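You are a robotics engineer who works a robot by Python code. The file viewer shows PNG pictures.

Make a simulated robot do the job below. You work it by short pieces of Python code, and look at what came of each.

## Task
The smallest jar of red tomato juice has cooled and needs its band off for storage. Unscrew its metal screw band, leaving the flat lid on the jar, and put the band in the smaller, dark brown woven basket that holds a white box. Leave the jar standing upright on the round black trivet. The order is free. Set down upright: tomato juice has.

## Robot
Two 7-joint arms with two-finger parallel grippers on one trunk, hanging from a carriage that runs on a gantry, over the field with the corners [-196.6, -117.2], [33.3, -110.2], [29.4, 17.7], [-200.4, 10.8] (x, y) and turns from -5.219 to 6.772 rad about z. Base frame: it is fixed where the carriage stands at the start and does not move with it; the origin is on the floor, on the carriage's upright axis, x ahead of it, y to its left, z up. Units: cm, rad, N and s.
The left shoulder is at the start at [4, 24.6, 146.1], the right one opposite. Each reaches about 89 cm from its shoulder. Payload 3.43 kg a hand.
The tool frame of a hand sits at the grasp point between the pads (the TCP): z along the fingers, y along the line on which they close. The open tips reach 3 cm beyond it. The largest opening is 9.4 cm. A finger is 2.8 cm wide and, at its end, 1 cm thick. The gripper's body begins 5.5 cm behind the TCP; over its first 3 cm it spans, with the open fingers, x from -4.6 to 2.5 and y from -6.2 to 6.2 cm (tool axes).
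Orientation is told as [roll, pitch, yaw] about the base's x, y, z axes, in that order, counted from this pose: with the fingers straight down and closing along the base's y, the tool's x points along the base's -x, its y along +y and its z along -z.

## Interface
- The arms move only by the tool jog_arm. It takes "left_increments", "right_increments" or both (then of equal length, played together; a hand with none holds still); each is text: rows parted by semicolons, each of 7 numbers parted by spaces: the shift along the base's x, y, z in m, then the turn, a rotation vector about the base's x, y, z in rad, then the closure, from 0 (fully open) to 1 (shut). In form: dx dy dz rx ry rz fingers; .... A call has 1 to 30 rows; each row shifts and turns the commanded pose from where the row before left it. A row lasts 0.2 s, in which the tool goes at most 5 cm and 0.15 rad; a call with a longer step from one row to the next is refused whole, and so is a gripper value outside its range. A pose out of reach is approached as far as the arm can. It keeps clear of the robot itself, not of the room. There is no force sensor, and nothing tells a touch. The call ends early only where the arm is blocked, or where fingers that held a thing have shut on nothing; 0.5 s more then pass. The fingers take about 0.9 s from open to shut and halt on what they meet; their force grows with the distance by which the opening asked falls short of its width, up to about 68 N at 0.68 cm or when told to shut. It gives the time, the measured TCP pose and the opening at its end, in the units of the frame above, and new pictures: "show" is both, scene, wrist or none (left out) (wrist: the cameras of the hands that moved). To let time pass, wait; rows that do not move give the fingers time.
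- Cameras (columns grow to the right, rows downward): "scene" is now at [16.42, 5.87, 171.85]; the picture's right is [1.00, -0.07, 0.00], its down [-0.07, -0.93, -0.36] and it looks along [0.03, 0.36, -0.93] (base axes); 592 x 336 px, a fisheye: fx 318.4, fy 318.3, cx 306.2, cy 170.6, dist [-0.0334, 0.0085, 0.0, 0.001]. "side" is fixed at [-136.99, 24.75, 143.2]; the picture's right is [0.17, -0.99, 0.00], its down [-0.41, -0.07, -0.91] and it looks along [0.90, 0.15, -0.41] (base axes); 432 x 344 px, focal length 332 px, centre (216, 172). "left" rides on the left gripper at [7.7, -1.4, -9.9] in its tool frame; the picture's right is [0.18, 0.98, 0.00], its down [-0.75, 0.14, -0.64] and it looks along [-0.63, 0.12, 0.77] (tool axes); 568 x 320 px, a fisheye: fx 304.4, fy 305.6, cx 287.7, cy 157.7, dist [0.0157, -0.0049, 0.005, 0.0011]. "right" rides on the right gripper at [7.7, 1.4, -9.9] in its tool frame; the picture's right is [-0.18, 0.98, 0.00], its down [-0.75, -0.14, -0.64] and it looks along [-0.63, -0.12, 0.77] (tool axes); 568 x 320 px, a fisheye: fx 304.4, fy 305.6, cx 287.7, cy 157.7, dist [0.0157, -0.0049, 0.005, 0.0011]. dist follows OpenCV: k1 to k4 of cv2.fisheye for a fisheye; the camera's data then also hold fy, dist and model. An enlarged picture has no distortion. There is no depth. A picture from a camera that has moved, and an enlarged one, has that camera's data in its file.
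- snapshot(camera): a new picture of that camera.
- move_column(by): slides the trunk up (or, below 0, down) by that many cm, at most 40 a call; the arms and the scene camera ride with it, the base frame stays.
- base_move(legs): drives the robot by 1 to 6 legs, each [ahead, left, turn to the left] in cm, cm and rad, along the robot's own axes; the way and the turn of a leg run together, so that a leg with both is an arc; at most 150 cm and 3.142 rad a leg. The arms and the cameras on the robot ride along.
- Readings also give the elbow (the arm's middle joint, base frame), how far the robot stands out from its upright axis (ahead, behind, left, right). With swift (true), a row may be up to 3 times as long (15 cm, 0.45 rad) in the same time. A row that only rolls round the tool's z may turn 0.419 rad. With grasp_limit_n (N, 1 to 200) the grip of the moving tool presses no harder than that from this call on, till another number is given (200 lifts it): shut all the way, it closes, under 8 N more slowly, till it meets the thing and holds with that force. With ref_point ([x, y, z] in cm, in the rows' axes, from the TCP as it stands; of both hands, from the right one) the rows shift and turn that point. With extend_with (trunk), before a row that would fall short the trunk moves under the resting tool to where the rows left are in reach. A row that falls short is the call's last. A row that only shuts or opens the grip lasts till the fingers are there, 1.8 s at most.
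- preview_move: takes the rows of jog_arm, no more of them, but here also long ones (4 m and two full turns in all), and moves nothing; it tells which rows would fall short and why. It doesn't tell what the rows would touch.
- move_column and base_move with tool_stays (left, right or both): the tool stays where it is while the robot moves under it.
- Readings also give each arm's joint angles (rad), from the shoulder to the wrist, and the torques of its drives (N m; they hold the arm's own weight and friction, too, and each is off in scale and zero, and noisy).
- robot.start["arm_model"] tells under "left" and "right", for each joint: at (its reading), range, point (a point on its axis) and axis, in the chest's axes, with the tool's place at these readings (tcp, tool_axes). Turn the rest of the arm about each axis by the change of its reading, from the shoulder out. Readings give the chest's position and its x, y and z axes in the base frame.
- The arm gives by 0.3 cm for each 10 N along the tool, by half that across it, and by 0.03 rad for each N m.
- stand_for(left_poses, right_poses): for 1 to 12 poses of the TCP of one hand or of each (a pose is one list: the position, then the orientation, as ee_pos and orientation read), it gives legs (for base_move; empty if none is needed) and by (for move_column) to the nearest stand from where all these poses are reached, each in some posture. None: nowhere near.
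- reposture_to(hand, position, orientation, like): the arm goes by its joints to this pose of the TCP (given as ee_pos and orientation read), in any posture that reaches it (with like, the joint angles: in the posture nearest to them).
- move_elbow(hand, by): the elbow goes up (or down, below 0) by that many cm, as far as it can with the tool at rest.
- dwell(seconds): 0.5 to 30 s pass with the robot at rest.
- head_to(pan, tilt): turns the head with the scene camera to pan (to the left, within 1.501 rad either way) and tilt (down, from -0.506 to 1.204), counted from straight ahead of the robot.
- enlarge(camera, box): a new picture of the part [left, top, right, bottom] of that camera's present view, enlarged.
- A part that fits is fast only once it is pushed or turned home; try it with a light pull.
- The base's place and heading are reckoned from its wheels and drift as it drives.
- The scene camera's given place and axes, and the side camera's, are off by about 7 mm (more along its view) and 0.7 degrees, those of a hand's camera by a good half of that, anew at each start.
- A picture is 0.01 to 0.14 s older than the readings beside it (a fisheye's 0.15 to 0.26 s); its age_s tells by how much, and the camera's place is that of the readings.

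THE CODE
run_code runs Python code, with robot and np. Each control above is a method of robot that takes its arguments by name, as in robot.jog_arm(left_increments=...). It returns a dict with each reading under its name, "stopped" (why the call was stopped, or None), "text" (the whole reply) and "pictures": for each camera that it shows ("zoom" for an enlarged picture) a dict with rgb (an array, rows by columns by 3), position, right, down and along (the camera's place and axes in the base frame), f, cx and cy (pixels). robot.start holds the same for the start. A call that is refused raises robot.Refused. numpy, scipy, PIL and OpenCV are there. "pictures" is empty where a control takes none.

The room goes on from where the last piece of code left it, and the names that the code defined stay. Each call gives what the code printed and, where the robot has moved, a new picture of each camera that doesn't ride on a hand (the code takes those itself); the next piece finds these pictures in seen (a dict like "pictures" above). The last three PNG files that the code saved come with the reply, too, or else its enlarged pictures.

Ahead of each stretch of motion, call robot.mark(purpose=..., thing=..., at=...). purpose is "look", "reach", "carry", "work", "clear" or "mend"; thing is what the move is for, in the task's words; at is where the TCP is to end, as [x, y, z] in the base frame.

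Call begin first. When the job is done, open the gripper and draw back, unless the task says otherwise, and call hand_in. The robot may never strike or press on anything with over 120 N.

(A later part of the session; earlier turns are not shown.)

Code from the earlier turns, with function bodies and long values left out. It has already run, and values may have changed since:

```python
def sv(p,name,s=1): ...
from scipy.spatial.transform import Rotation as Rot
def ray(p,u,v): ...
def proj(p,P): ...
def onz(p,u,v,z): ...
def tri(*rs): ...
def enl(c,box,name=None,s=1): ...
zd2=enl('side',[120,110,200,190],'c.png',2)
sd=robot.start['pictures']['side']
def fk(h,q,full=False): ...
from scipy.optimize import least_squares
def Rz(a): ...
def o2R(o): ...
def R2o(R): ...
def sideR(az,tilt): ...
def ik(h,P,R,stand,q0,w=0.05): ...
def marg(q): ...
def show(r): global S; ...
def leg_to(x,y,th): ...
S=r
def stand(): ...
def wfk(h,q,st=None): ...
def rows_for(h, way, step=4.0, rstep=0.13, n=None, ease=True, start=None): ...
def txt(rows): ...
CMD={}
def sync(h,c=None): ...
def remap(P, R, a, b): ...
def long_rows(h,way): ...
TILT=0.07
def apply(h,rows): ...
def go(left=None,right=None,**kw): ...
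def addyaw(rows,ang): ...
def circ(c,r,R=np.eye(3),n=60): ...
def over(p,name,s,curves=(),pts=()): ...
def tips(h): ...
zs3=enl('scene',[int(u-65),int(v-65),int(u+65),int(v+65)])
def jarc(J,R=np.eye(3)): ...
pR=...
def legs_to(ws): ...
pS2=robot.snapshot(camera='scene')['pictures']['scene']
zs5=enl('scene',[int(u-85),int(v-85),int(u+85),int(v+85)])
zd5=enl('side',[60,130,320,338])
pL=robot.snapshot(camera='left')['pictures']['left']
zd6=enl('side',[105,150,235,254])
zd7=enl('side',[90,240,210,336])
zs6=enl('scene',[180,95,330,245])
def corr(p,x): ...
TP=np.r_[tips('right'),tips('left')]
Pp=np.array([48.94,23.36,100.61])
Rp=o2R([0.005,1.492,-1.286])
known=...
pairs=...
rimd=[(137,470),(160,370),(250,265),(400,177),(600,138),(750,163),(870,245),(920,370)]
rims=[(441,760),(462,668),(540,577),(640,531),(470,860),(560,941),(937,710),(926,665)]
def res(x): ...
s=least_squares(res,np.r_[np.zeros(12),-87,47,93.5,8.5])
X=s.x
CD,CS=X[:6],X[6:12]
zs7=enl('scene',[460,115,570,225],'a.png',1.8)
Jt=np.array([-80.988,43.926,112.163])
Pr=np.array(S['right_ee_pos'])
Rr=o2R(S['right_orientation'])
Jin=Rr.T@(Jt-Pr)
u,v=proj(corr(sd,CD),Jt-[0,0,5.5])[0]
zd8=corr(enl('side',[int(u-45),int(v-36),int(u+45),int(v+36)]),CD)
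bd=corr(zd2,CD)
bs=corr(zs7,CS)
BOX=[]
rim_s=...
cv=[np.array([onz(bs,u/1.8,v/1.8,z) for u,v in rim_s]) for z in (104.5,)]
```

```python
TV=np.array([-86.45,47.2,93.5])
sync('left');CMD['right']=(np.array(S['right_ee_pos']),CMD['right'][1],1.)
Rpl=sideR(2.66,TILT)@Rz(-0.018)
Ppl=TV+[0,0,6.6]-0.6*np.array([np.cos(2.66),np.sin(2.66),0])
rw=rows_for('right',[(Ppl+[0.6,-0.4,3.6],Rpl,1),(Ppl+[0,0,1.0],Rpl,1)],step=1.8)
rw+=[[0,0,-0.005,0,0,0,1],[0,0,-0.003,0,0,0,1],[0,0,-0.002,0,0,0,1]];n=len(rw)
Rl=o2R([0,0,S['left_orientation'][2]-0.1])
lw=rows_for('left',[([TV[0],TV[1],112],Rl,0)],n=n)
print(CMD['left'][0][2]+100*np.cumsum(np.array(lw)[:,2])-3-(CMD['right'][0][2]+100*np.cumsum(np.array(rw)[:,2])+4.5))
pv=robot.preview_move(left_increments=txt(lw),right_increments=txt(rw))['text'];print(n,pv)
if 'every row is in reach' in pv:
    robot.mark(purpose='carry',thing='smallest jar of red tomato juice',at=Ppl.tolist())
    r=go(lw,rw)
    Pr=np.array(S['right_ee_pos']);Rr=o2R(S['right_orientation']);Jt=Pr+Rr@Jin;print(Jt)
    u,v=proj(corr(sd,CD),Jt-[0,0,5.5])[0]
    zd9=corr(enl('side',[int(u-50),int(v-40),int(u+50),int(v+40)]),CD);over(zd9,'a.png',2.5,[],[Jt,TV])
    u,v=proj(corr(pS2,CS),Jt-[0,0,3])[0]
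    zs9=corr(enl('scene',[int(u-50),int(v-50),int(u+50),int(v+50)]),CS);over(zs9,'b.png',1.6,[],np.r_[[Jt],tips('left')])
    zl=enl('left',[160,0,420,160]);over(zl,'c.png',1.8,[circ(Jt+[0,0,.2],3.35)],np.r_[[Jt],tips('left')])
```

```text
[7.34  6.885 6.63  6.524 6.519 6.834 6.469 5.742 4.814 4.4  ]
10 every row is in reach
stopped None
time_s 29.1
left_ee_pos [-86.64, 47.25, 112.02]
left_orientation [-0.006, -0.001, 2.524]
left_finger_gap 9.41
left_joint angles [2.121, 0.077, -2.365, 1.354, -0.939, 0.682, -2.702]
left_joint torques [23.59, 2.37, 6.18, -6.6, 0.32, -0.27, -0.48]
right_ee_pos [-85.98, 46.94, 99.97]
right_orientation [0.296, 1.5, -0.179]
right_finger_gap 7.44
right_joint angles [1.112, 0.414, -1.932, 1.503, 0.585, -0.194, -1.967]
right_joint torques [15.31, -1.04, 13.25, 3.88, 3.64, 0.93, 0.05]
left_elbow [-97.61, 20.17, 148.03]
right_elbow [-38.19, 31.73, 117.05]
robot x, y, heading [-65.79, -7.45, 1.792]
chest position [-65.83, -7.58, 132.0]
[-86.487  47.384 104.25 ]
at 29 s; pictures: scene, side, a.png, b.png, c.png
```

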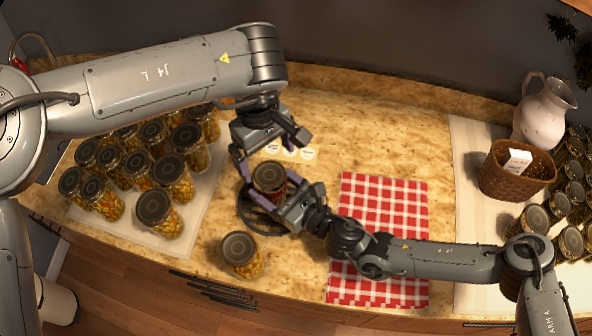

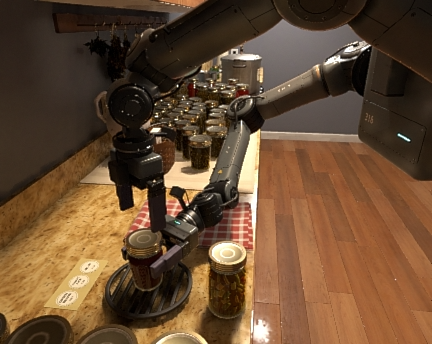

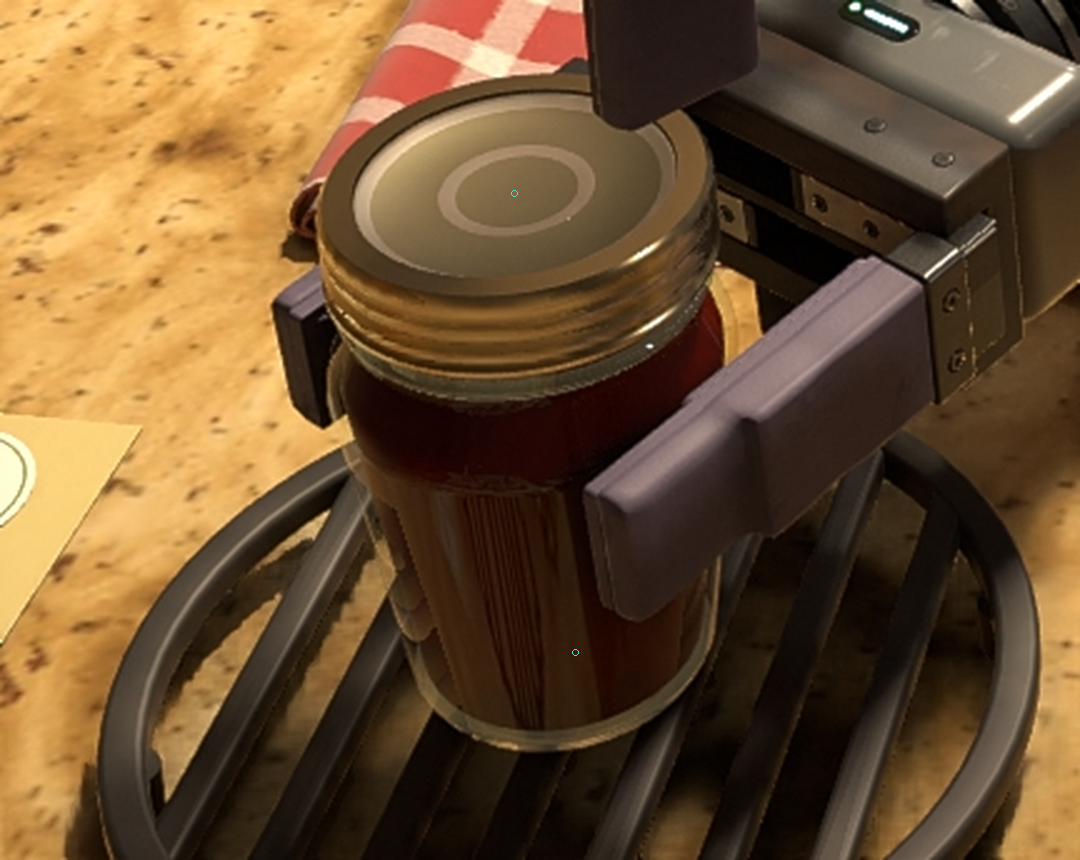

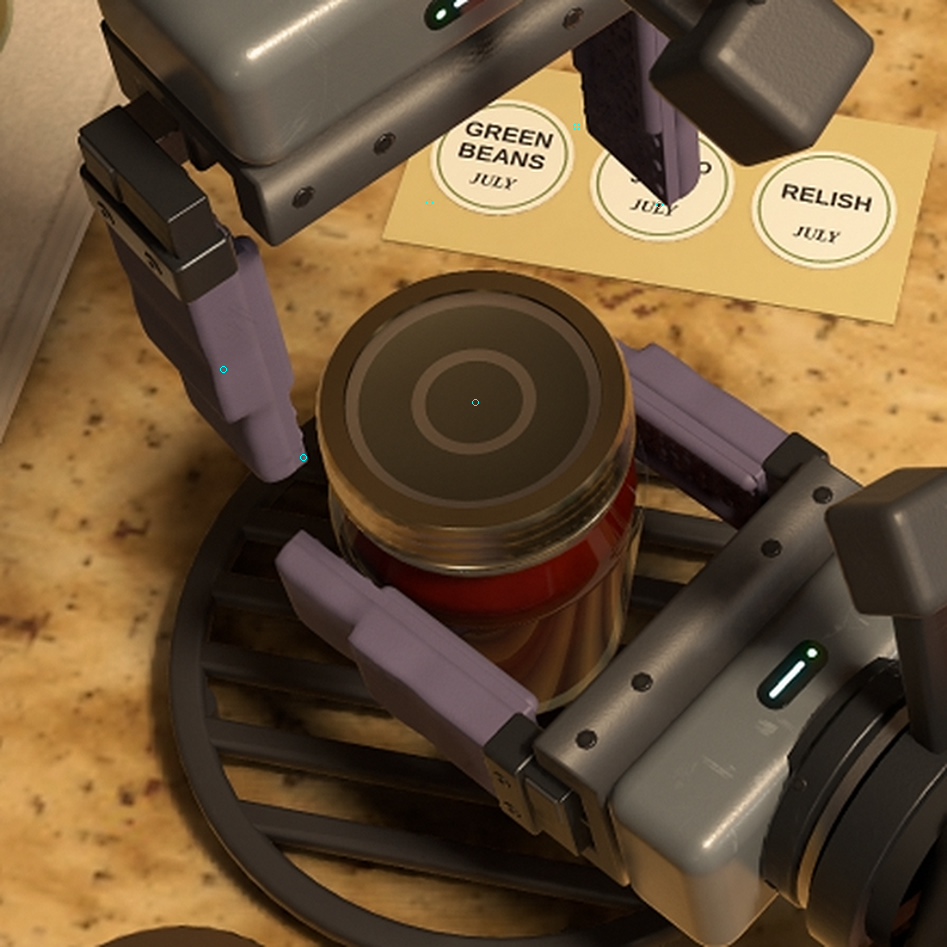

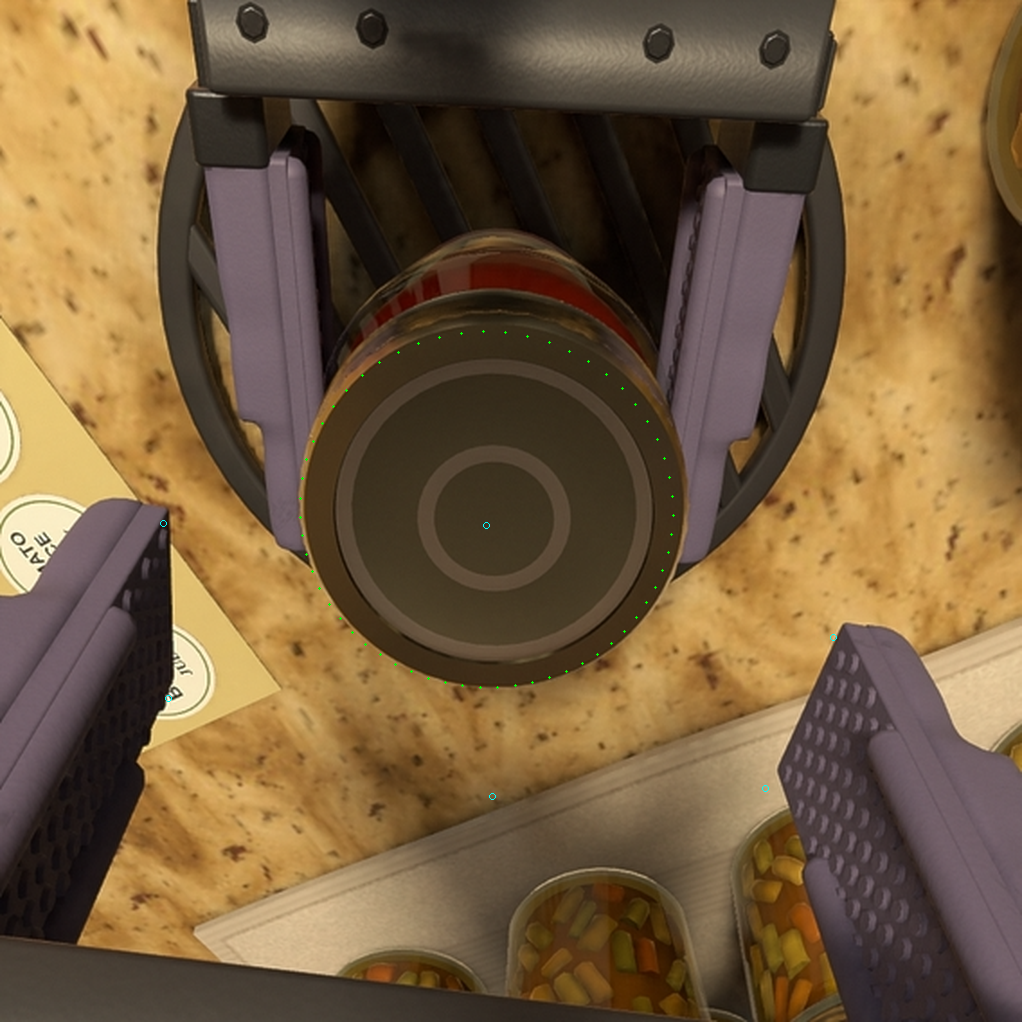

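```python
CMD['left']=(np.array(S['left_ee_pos']),CMD['left'][1],0.)
GL=np.array([-86.55,47.37,105.85])
lw=rows_for('left',[(GL,o2R([0,0,2.524-0.15]),0.1)],n=6)
rw=[[0,0,-0.001,0,0,0,1.] for i in range(3)]+[[0,0,0,0,0,0,1.] for i in range(3)]
pv=robot.preview_move(left_increments=txt(lw),right_increments=txt(rw))['text'];print(pv)
if 'every row is in reach' in pv:
    robot.mark(purpose='reach',thing='metal screw band',at=GL.tolist())
    r=go(lw,rw)
def look(tag=''):
    global zd9,zs9,pL,pR,Jt
    Pr=np.array(S['right_ee_pos']);Rr=o2R(S['right_orientation']);Jt=Pr+Rr@Jin;print('Jt',Jt)
    zd9=corr(enl('side',[85,205,205,301]),CD);over(zd9,'a.png',2.5,[],[Jt,TV])
    pR=robot.snapshot(camera='right')['pictures']['right'];sv(pR,'b.png',2)
    pL=robot.snapshot(camera='left')['pictures']['left'];over(pL,'c.png',2,[circ(Jt+[0,0,.2],3.35)],np.r_[[Jt],tips('left')])
look()
```

```text
every row is in reach
stopped None
time_s 30.7
left_ee_pos [-86.54, 47.35, 105.8]
left_orientation [-0.001, 0.004, 2.373]
left_finger_gap 8.62
left_joint angles [2.023, 0.054, -2.417, 1.339, -0.846, 0.616, -2.813]
left_joint torques [22.76, 1.9, 5.72, -5.97, 0.37, -0.32, -0.49]
right_ee_pos [-85.88, 46.99, 99.73]
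right_orientation [0.299, 1.497, -0.178]
right_finger_gap 7.44
right_joint angles [1.108, 0.415, -1.934, 1.499, 0.588, -0.19, -1.969]
right_joint torques [15.04, -1.65, 13.14, 3.66, 3.64, 1.01, 0.03]
left_elbow [-97.42, 21.6, 145.21]
right_elbow [-38.27, 31.99, 116.47]
robot x, y, heading [-65.79, -7.45, 1.792]
chest position [-65.83, -7.58, 132.0]
Jt [-86.399  47.436 104.009]
at 31 s; pictures: scene, side, a.png, b.png, c.png
```

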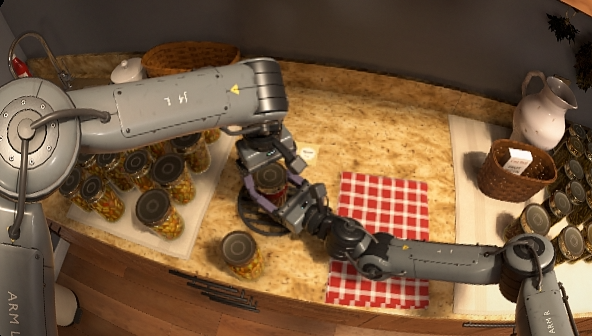

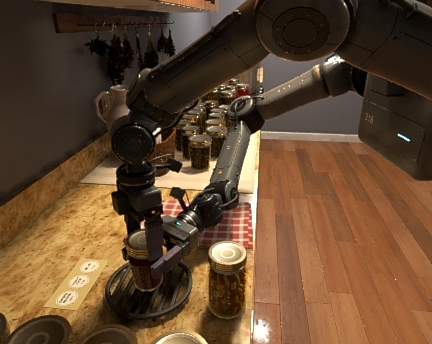

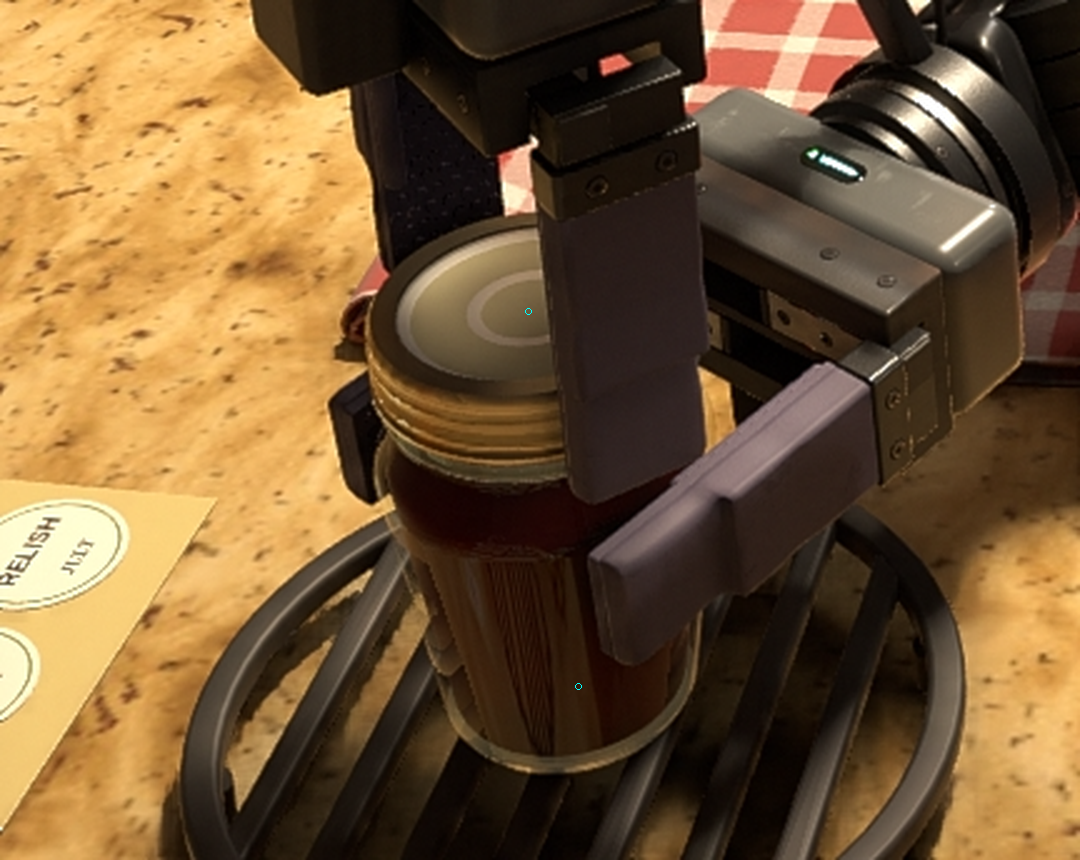

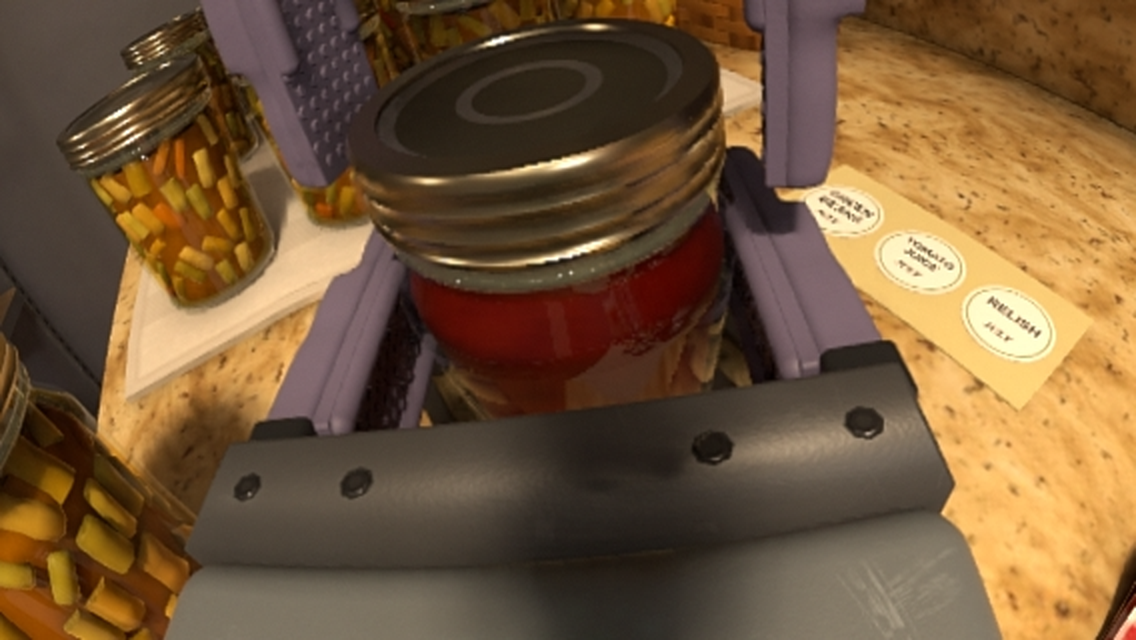

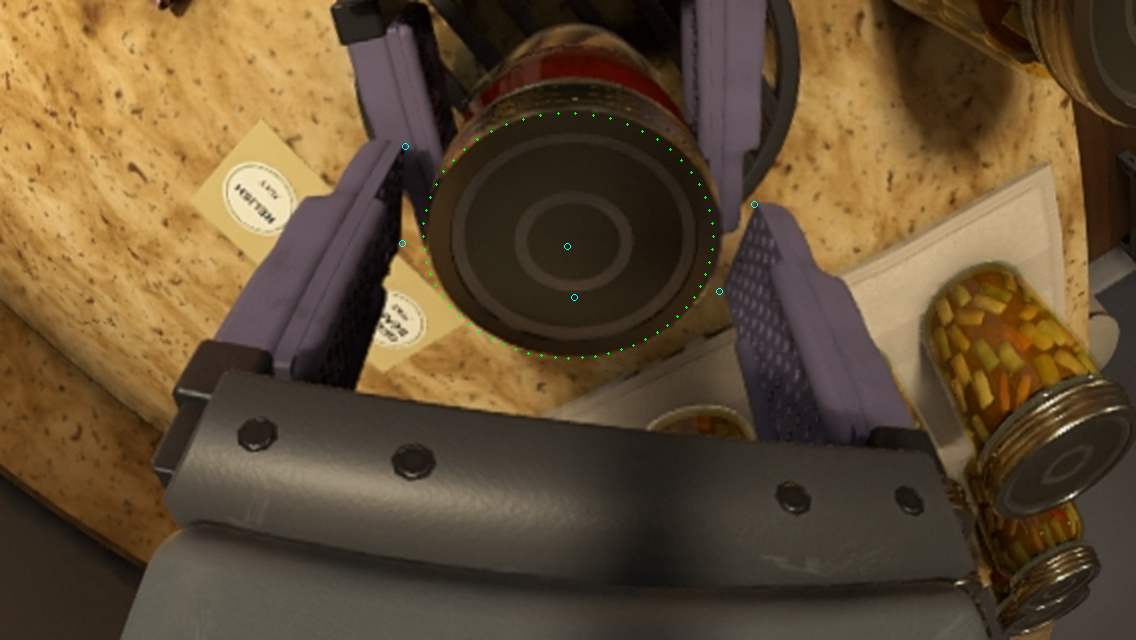

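```python
robot.mark(purpose='carry',thing='smallest jar of red tomato juice',at=[-85.9,47.0,99.45])
r=go([[0.0005,0.0002,-0.0015,0,0,0,0.1]]*2,[[0,0,-0.0015,0,0,0,1.]]*2)
look()
```

```text
stopped None
time_s 31.6
left_ee_pos [-86.36, 47.32, 105.47]
left_orientation [-0.001, 0.004, 2.373]
left_finger_gap 8.62
left_joint angles [2.016, 0.051, -2.417, 1.339, -0.843, 0.609, -2.808]
left_joint torques [22.95, 1.59, 5.89, -6.64, 0.2, -0.14, -0.48]
right_ee_pos [-85.92, 47.0, 99.72]
right_orientation [0.296, 1.498, -0.18]
right_finger_gap 7.42
right_joint angles [1.108, 0.414, -1.934, 1.499, 0.588, -0.19, -1.969]
right_joint torques [12.64, 0.27, 9.35, 2.15, 1.71, 0.2, 0.01]
left_elbow [-97.21, 21.8, 144.48]
right_elbow [-38.27, 31.99, 116.47]
robot x, y, heading [-65.79, -7.45, 1.792]
chest position [-65.84, -7.55, 132.01]
Jt [-86.435  47.446 103.999]
at 32 s; pictures: scene, side, a.png, b.png, c.png
```

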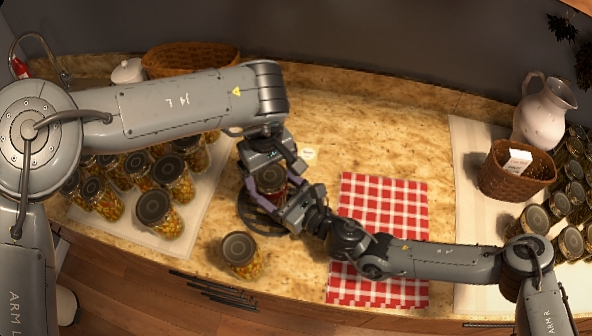

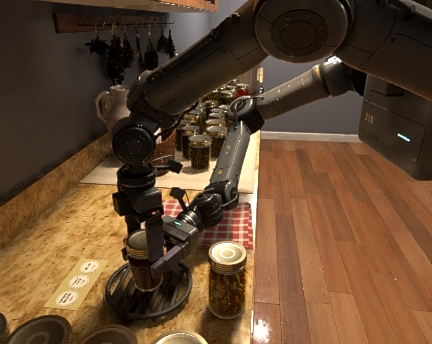

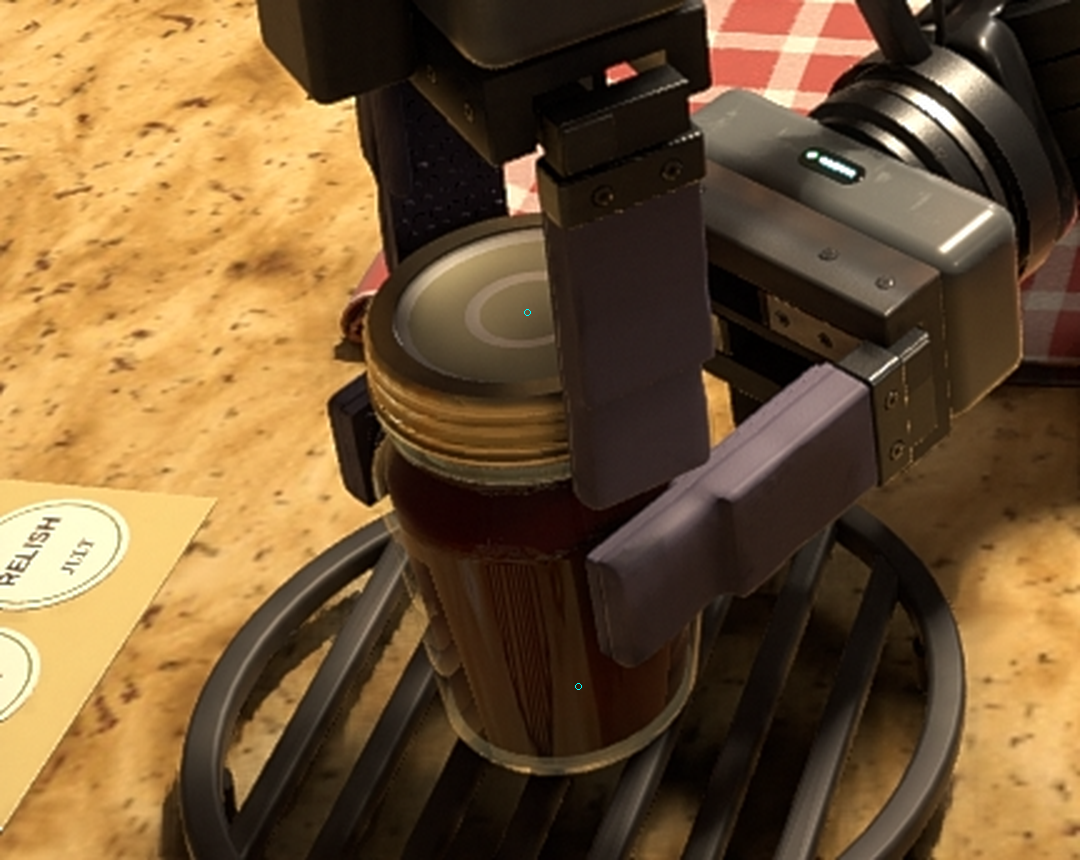

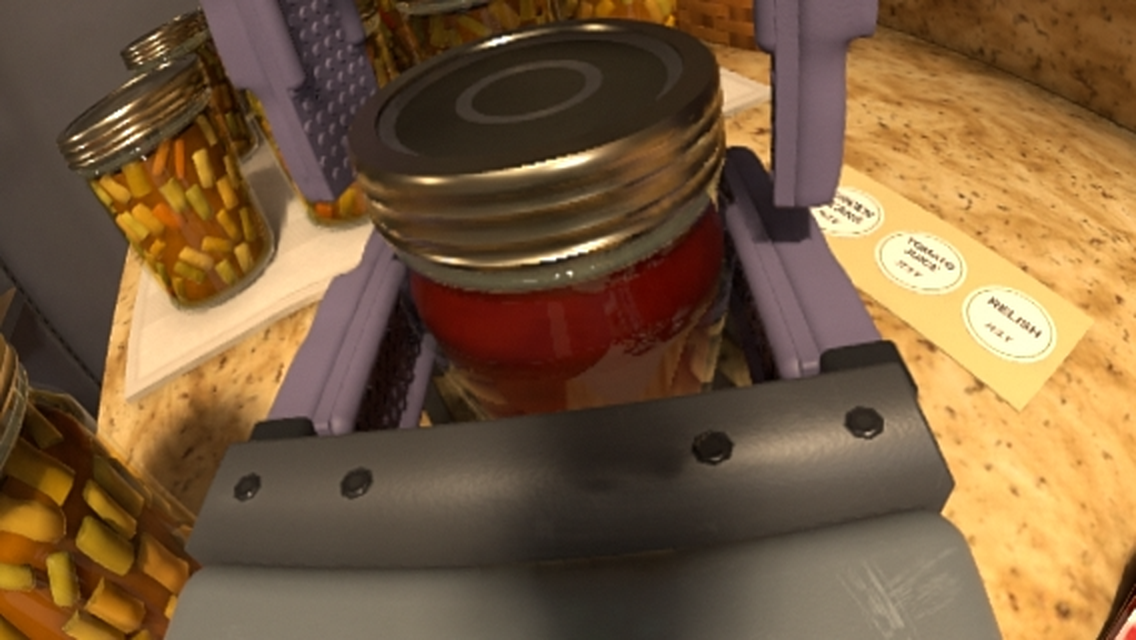

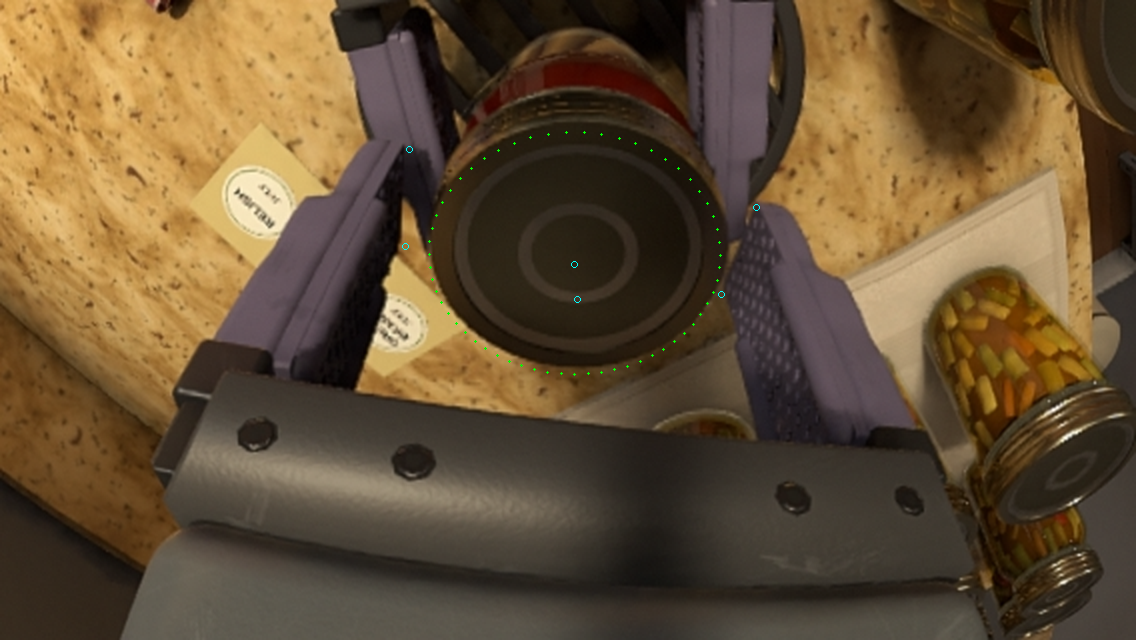

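```python
robot.mark(purpose='work',thing='metal screw band',at=[-86.45,47.37,106.3])
r=go([[-0.0005,0.0003,0.004,0,0,0,0.18],[0,0,0,0,0,0,1.]],grasp_limit_n=55)
if 6.3<S['left_finger_gap']<7.4:
    pR1=robot.snapshot(camera='right')['pictures']['right']
    r=go([[0,0,0.0008*a,0,0,a,1.] for a in [0.06,0.1,0.12]+[0.145]*6])
look()
```

```text
stopped None
time_s 32.7
left_ee_pos [-86.4, 47.31, 105.81]
left_orientation [0.001, 0.002, 2.373]
left_finger_gap 7.17
left_joint angles [2.023, 0.052, -2.417, 1.34, -0.848, 0.616, -2.81]
left_joint torques [23.25, 2.4, 5.93, -5.64, 0.38, -0.15, -0.71]
right_ee_pos [-85.91, 47.02, 99.72]
right_orientation [0.293, 1.501, -0.183]
right_finger_gap 7.42
right_joint angles [1.107, 0.414, -1.932, 1.497, 0.59, -0.188, -1.969]
right_joint torques [12.37, -0.29, 9.25, 1.87, 1.47, 0.03, -0.02]
left_elbow [-97.57, 21.59, 144.73]
right_elbow [-37.99, 31.98, 116.7]
robot x, y, heading [-65.79, -7.45, 1.792]
chest position [-65.85, -7.55, 132.0]
stopped None
time_s 34.9
left_ee_pos [-86.41, 47.33, 105.95]
left_orientation [-0.005, 0.005, -2.755]
left_finger_gap 7.17
left_joint angles [1.885, 0.14, -2.143, 1.264, -1.15, 0.449, -1.848]
left_joint torques [22.84, 0.37, 7.42, -4.4, -0.12, 0.27, -0.5]
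right_ee_pos [-85.9, 47.04, 99.72]
right_orientation [0.339, 1.499, -0.136]
right_finger_gap 7.42
right_joint angles [1.121, 0.408, -1.957, 1.494, 0.606, -0.192, -1.957]
right_joint torques [12.18, 0.23, 8.97, 1.97, 1.59, 0.24, 0.09]
left_elbow [-99.74, 22.6, 141.04]
right_elbow [-38.39, 32.35, 116.73]
robot x, y, heading [-65.79, -7.45, 1.792]
chest position [-65.84, -7.54, 132.0]
Jt [-86.413  47.471 104.001]
at 35 s; pictures: scene, side, a.png, b.png, c.png
```

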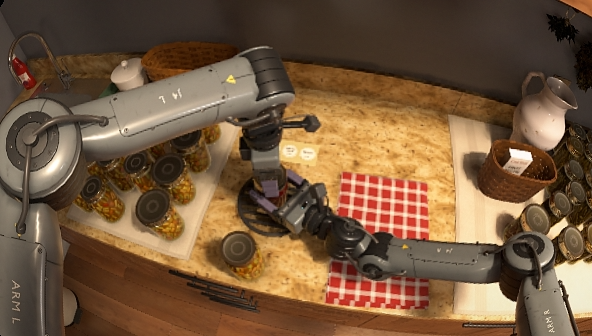

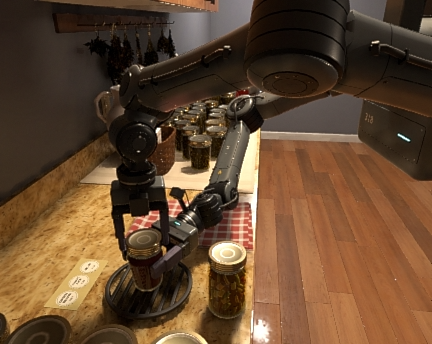

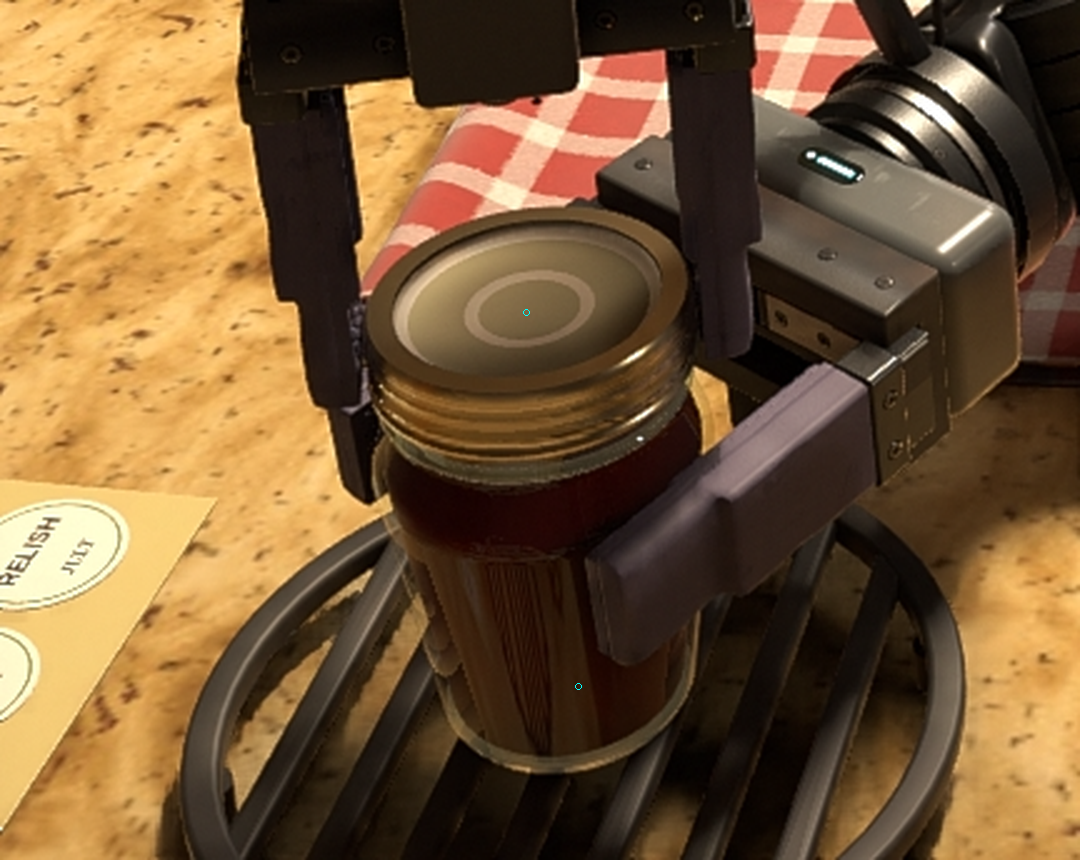

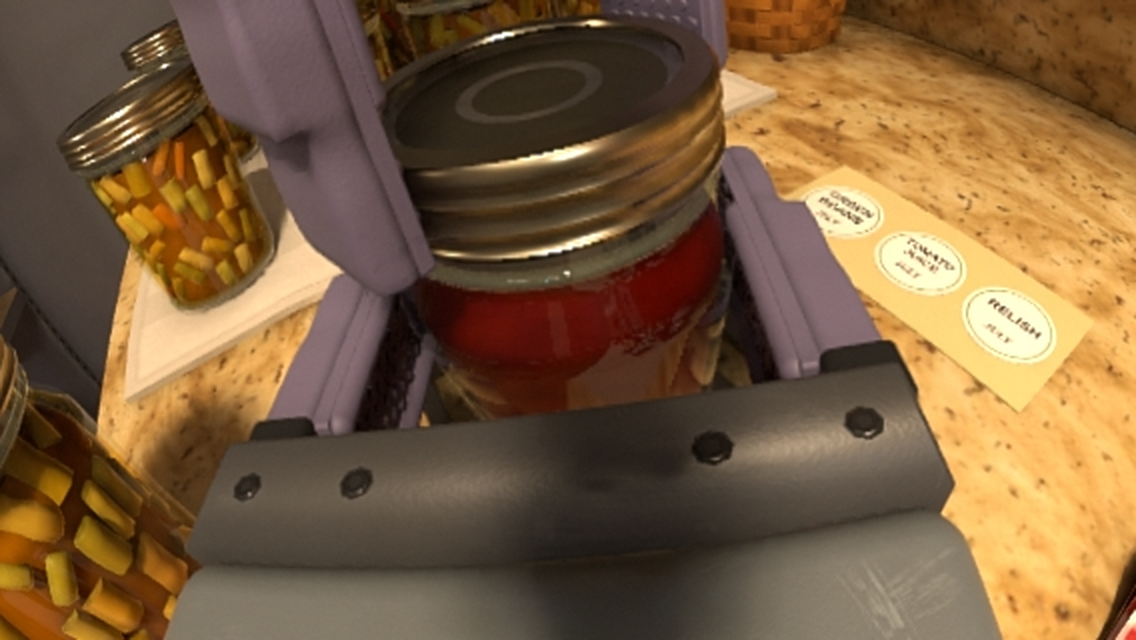

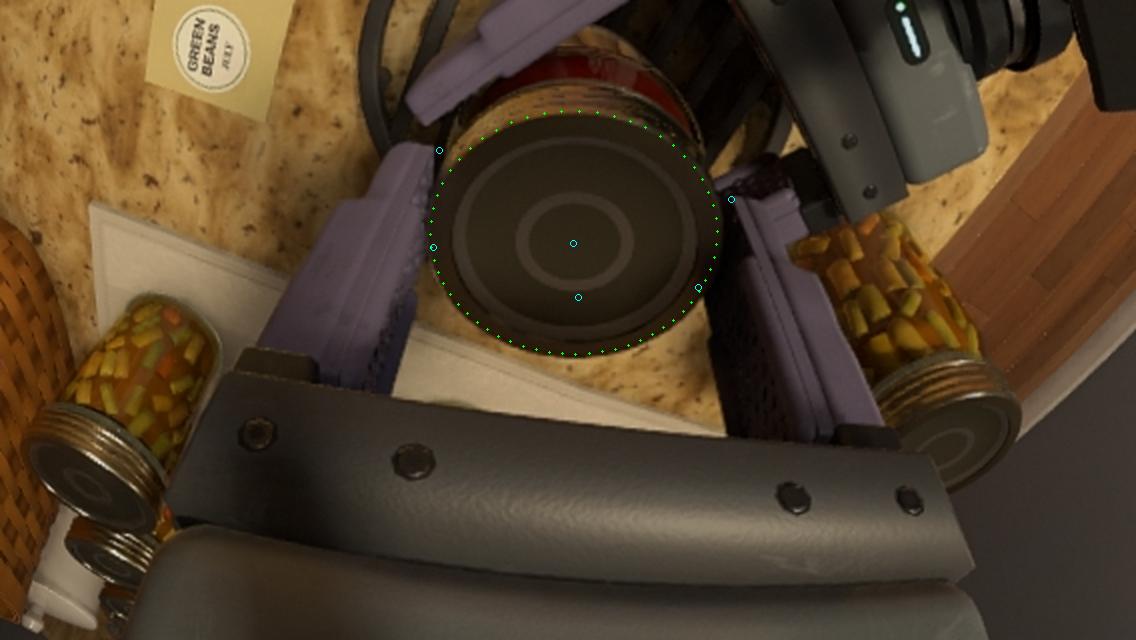

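```python
lw=[[0,0,0.00105*a,0,0,a,1.] for a in [0.12]+[0.148]*28+[0.12]]
pv=robot.preview_move(left_increments=txt(lw))['text'];print(pv)
if 'every row is in reach' in pv:
    r=go(lw);look()
```

```text
every row is in reach
stopped None
time_s 41.2
left_ee_pos [-86.44, 47.36, 106.66]
left_orientation [0.002, -0.001, 1.624]
left_finger_gap 7.17
left_joint angles [1.843, 0.161, -2.044, 1.23, -1.253, 0.393, 2.473]
left_joint torques [22.93, 1.0, 7.81, -4.87, 0.04, -0.23, -0.61]
right_ee_pos [-85.75, 47.14, 99.71]
right_orientation [0.321, 1.501, -0.154]
right_finger_gap 7.42
right_joint angles [1.121, 0.408, -1.957, 1.496, 0.607, -0.195, -1.957]
right_joint torques [12.0, -1.43, 8.84, 2.26, 1.39, 0.61, 0.08]
left_elbow [-100.31, 22.53, 139.78]
right_elbow [-38.53, 31.77, 116.84]
robot x, y, heading [-65.79, -7.44, 1.792]
chest position [-65.76, -7.49, 131.99]
Jt [-86.254  47.575 103.991]
at 41 s; pictures: scene, side, a.png, b.png, c.png
```

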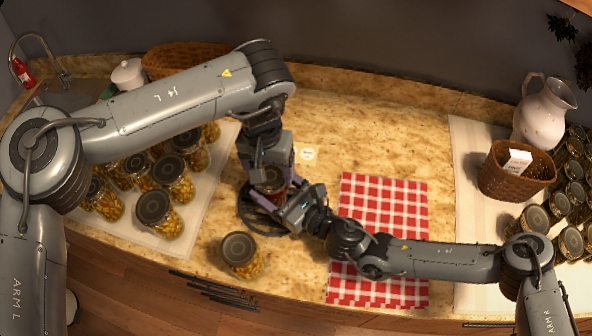

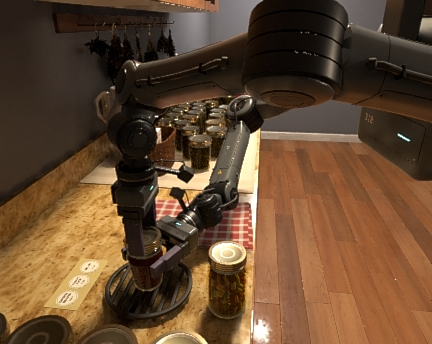

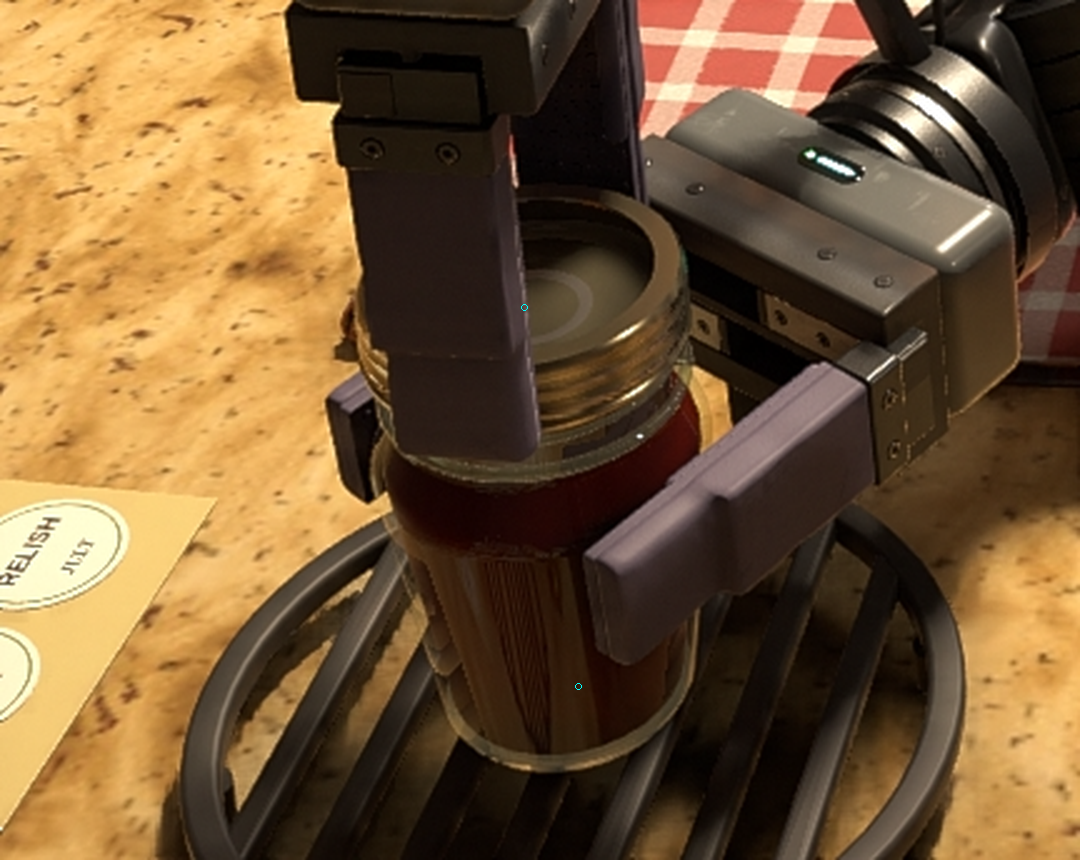

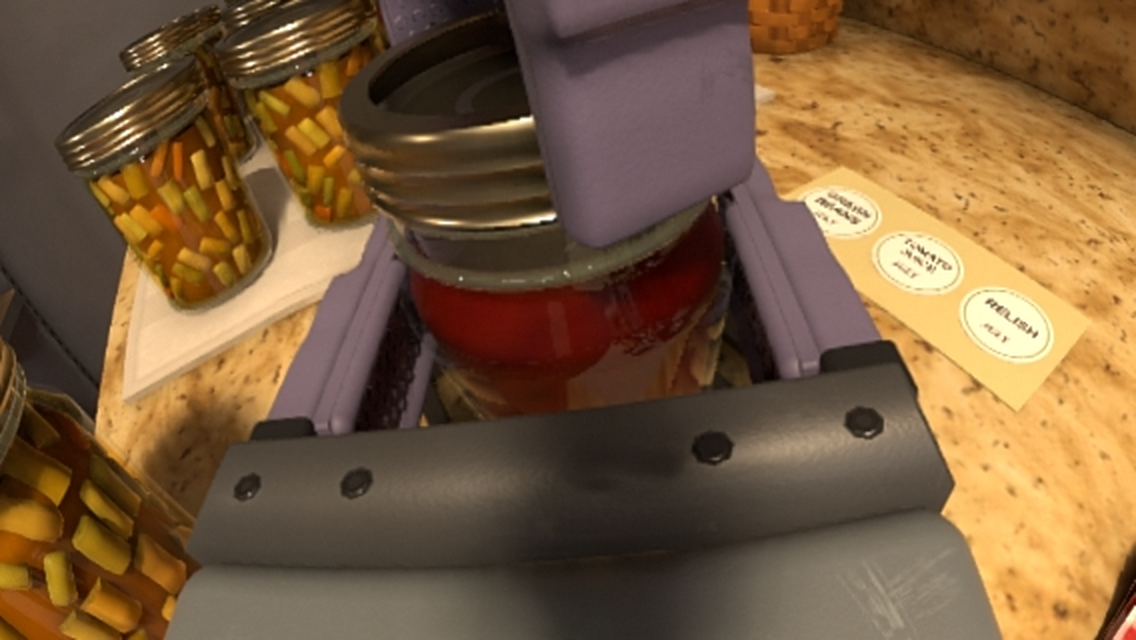

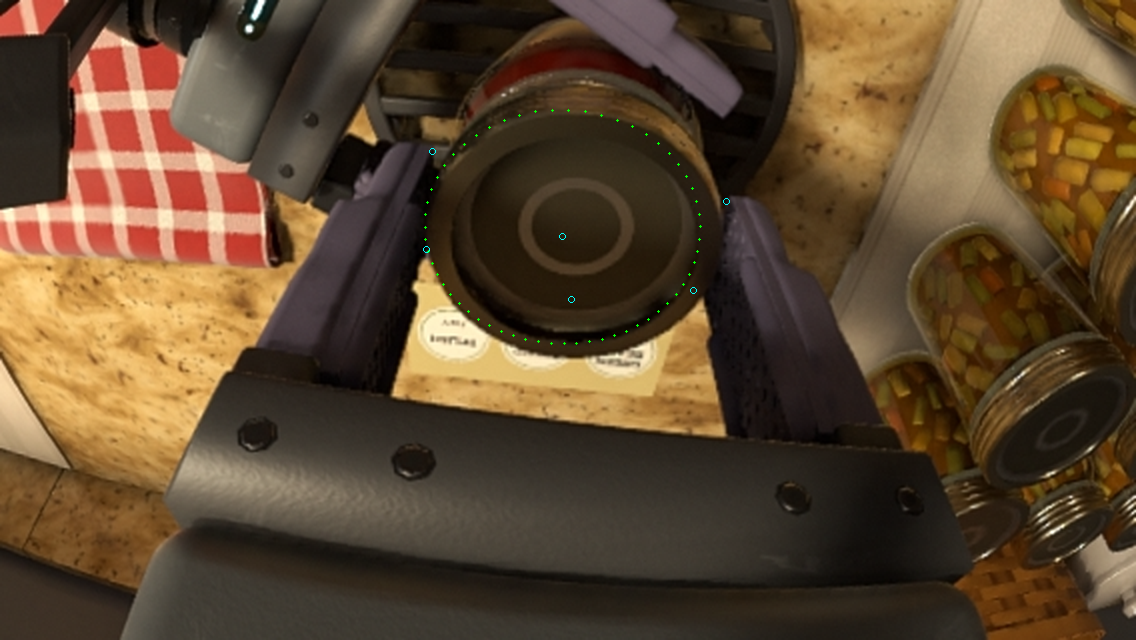

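```python
lw=[[0,0,0.0006,0,0,0.13,1.]]*3+[[0,0,0.0025,0,0,0,1.]]*2
pv=robot.preview_move(left_increments=txt(lw))['text'];print(pv)
if 'every row is in reach' in pv:
    r=go(lw);look()
```

```text
every row is in reach
stopped None
time_s 42.4
left_ee_pos [-86.43, 47.44, 107.19]
left_orientation [0.0, -0.004, 2.017]
left_finger_gap 7.17
left_joint angles [1.808, 0.175, -1.953, 1.21, -1.332, 0.335, 2.826]
left_joint torques [23.54, 0.44, 8.08, -4.15, 0.13, 0.04, -0.66]
right_ee_pos [-85.76, 47.14, 99.71]
right_orientation [0.325, 1.504, -0.154]
right_finger_gap 7.42
right_joint angles [1.121, 0.408, -1.957, 1.496, 0.607, -0.195, -1.957]
right_joint torques [12.07, -0.83, 8.53, 2.76, 1.37, 0.34, 0.01]
left_elbow [-101.13, 22.67, 138.9]
right_elbow [-38.53, 31.77, 116.84]
robot x, y, heading [-65.79, -7.45, 1.792]
chest position [-65.76, -7.49, 132.0]
Jt [-86.249  47.574 103.993]
at 42 s; pictures: scene, side, a.png, b.png, c.png
```

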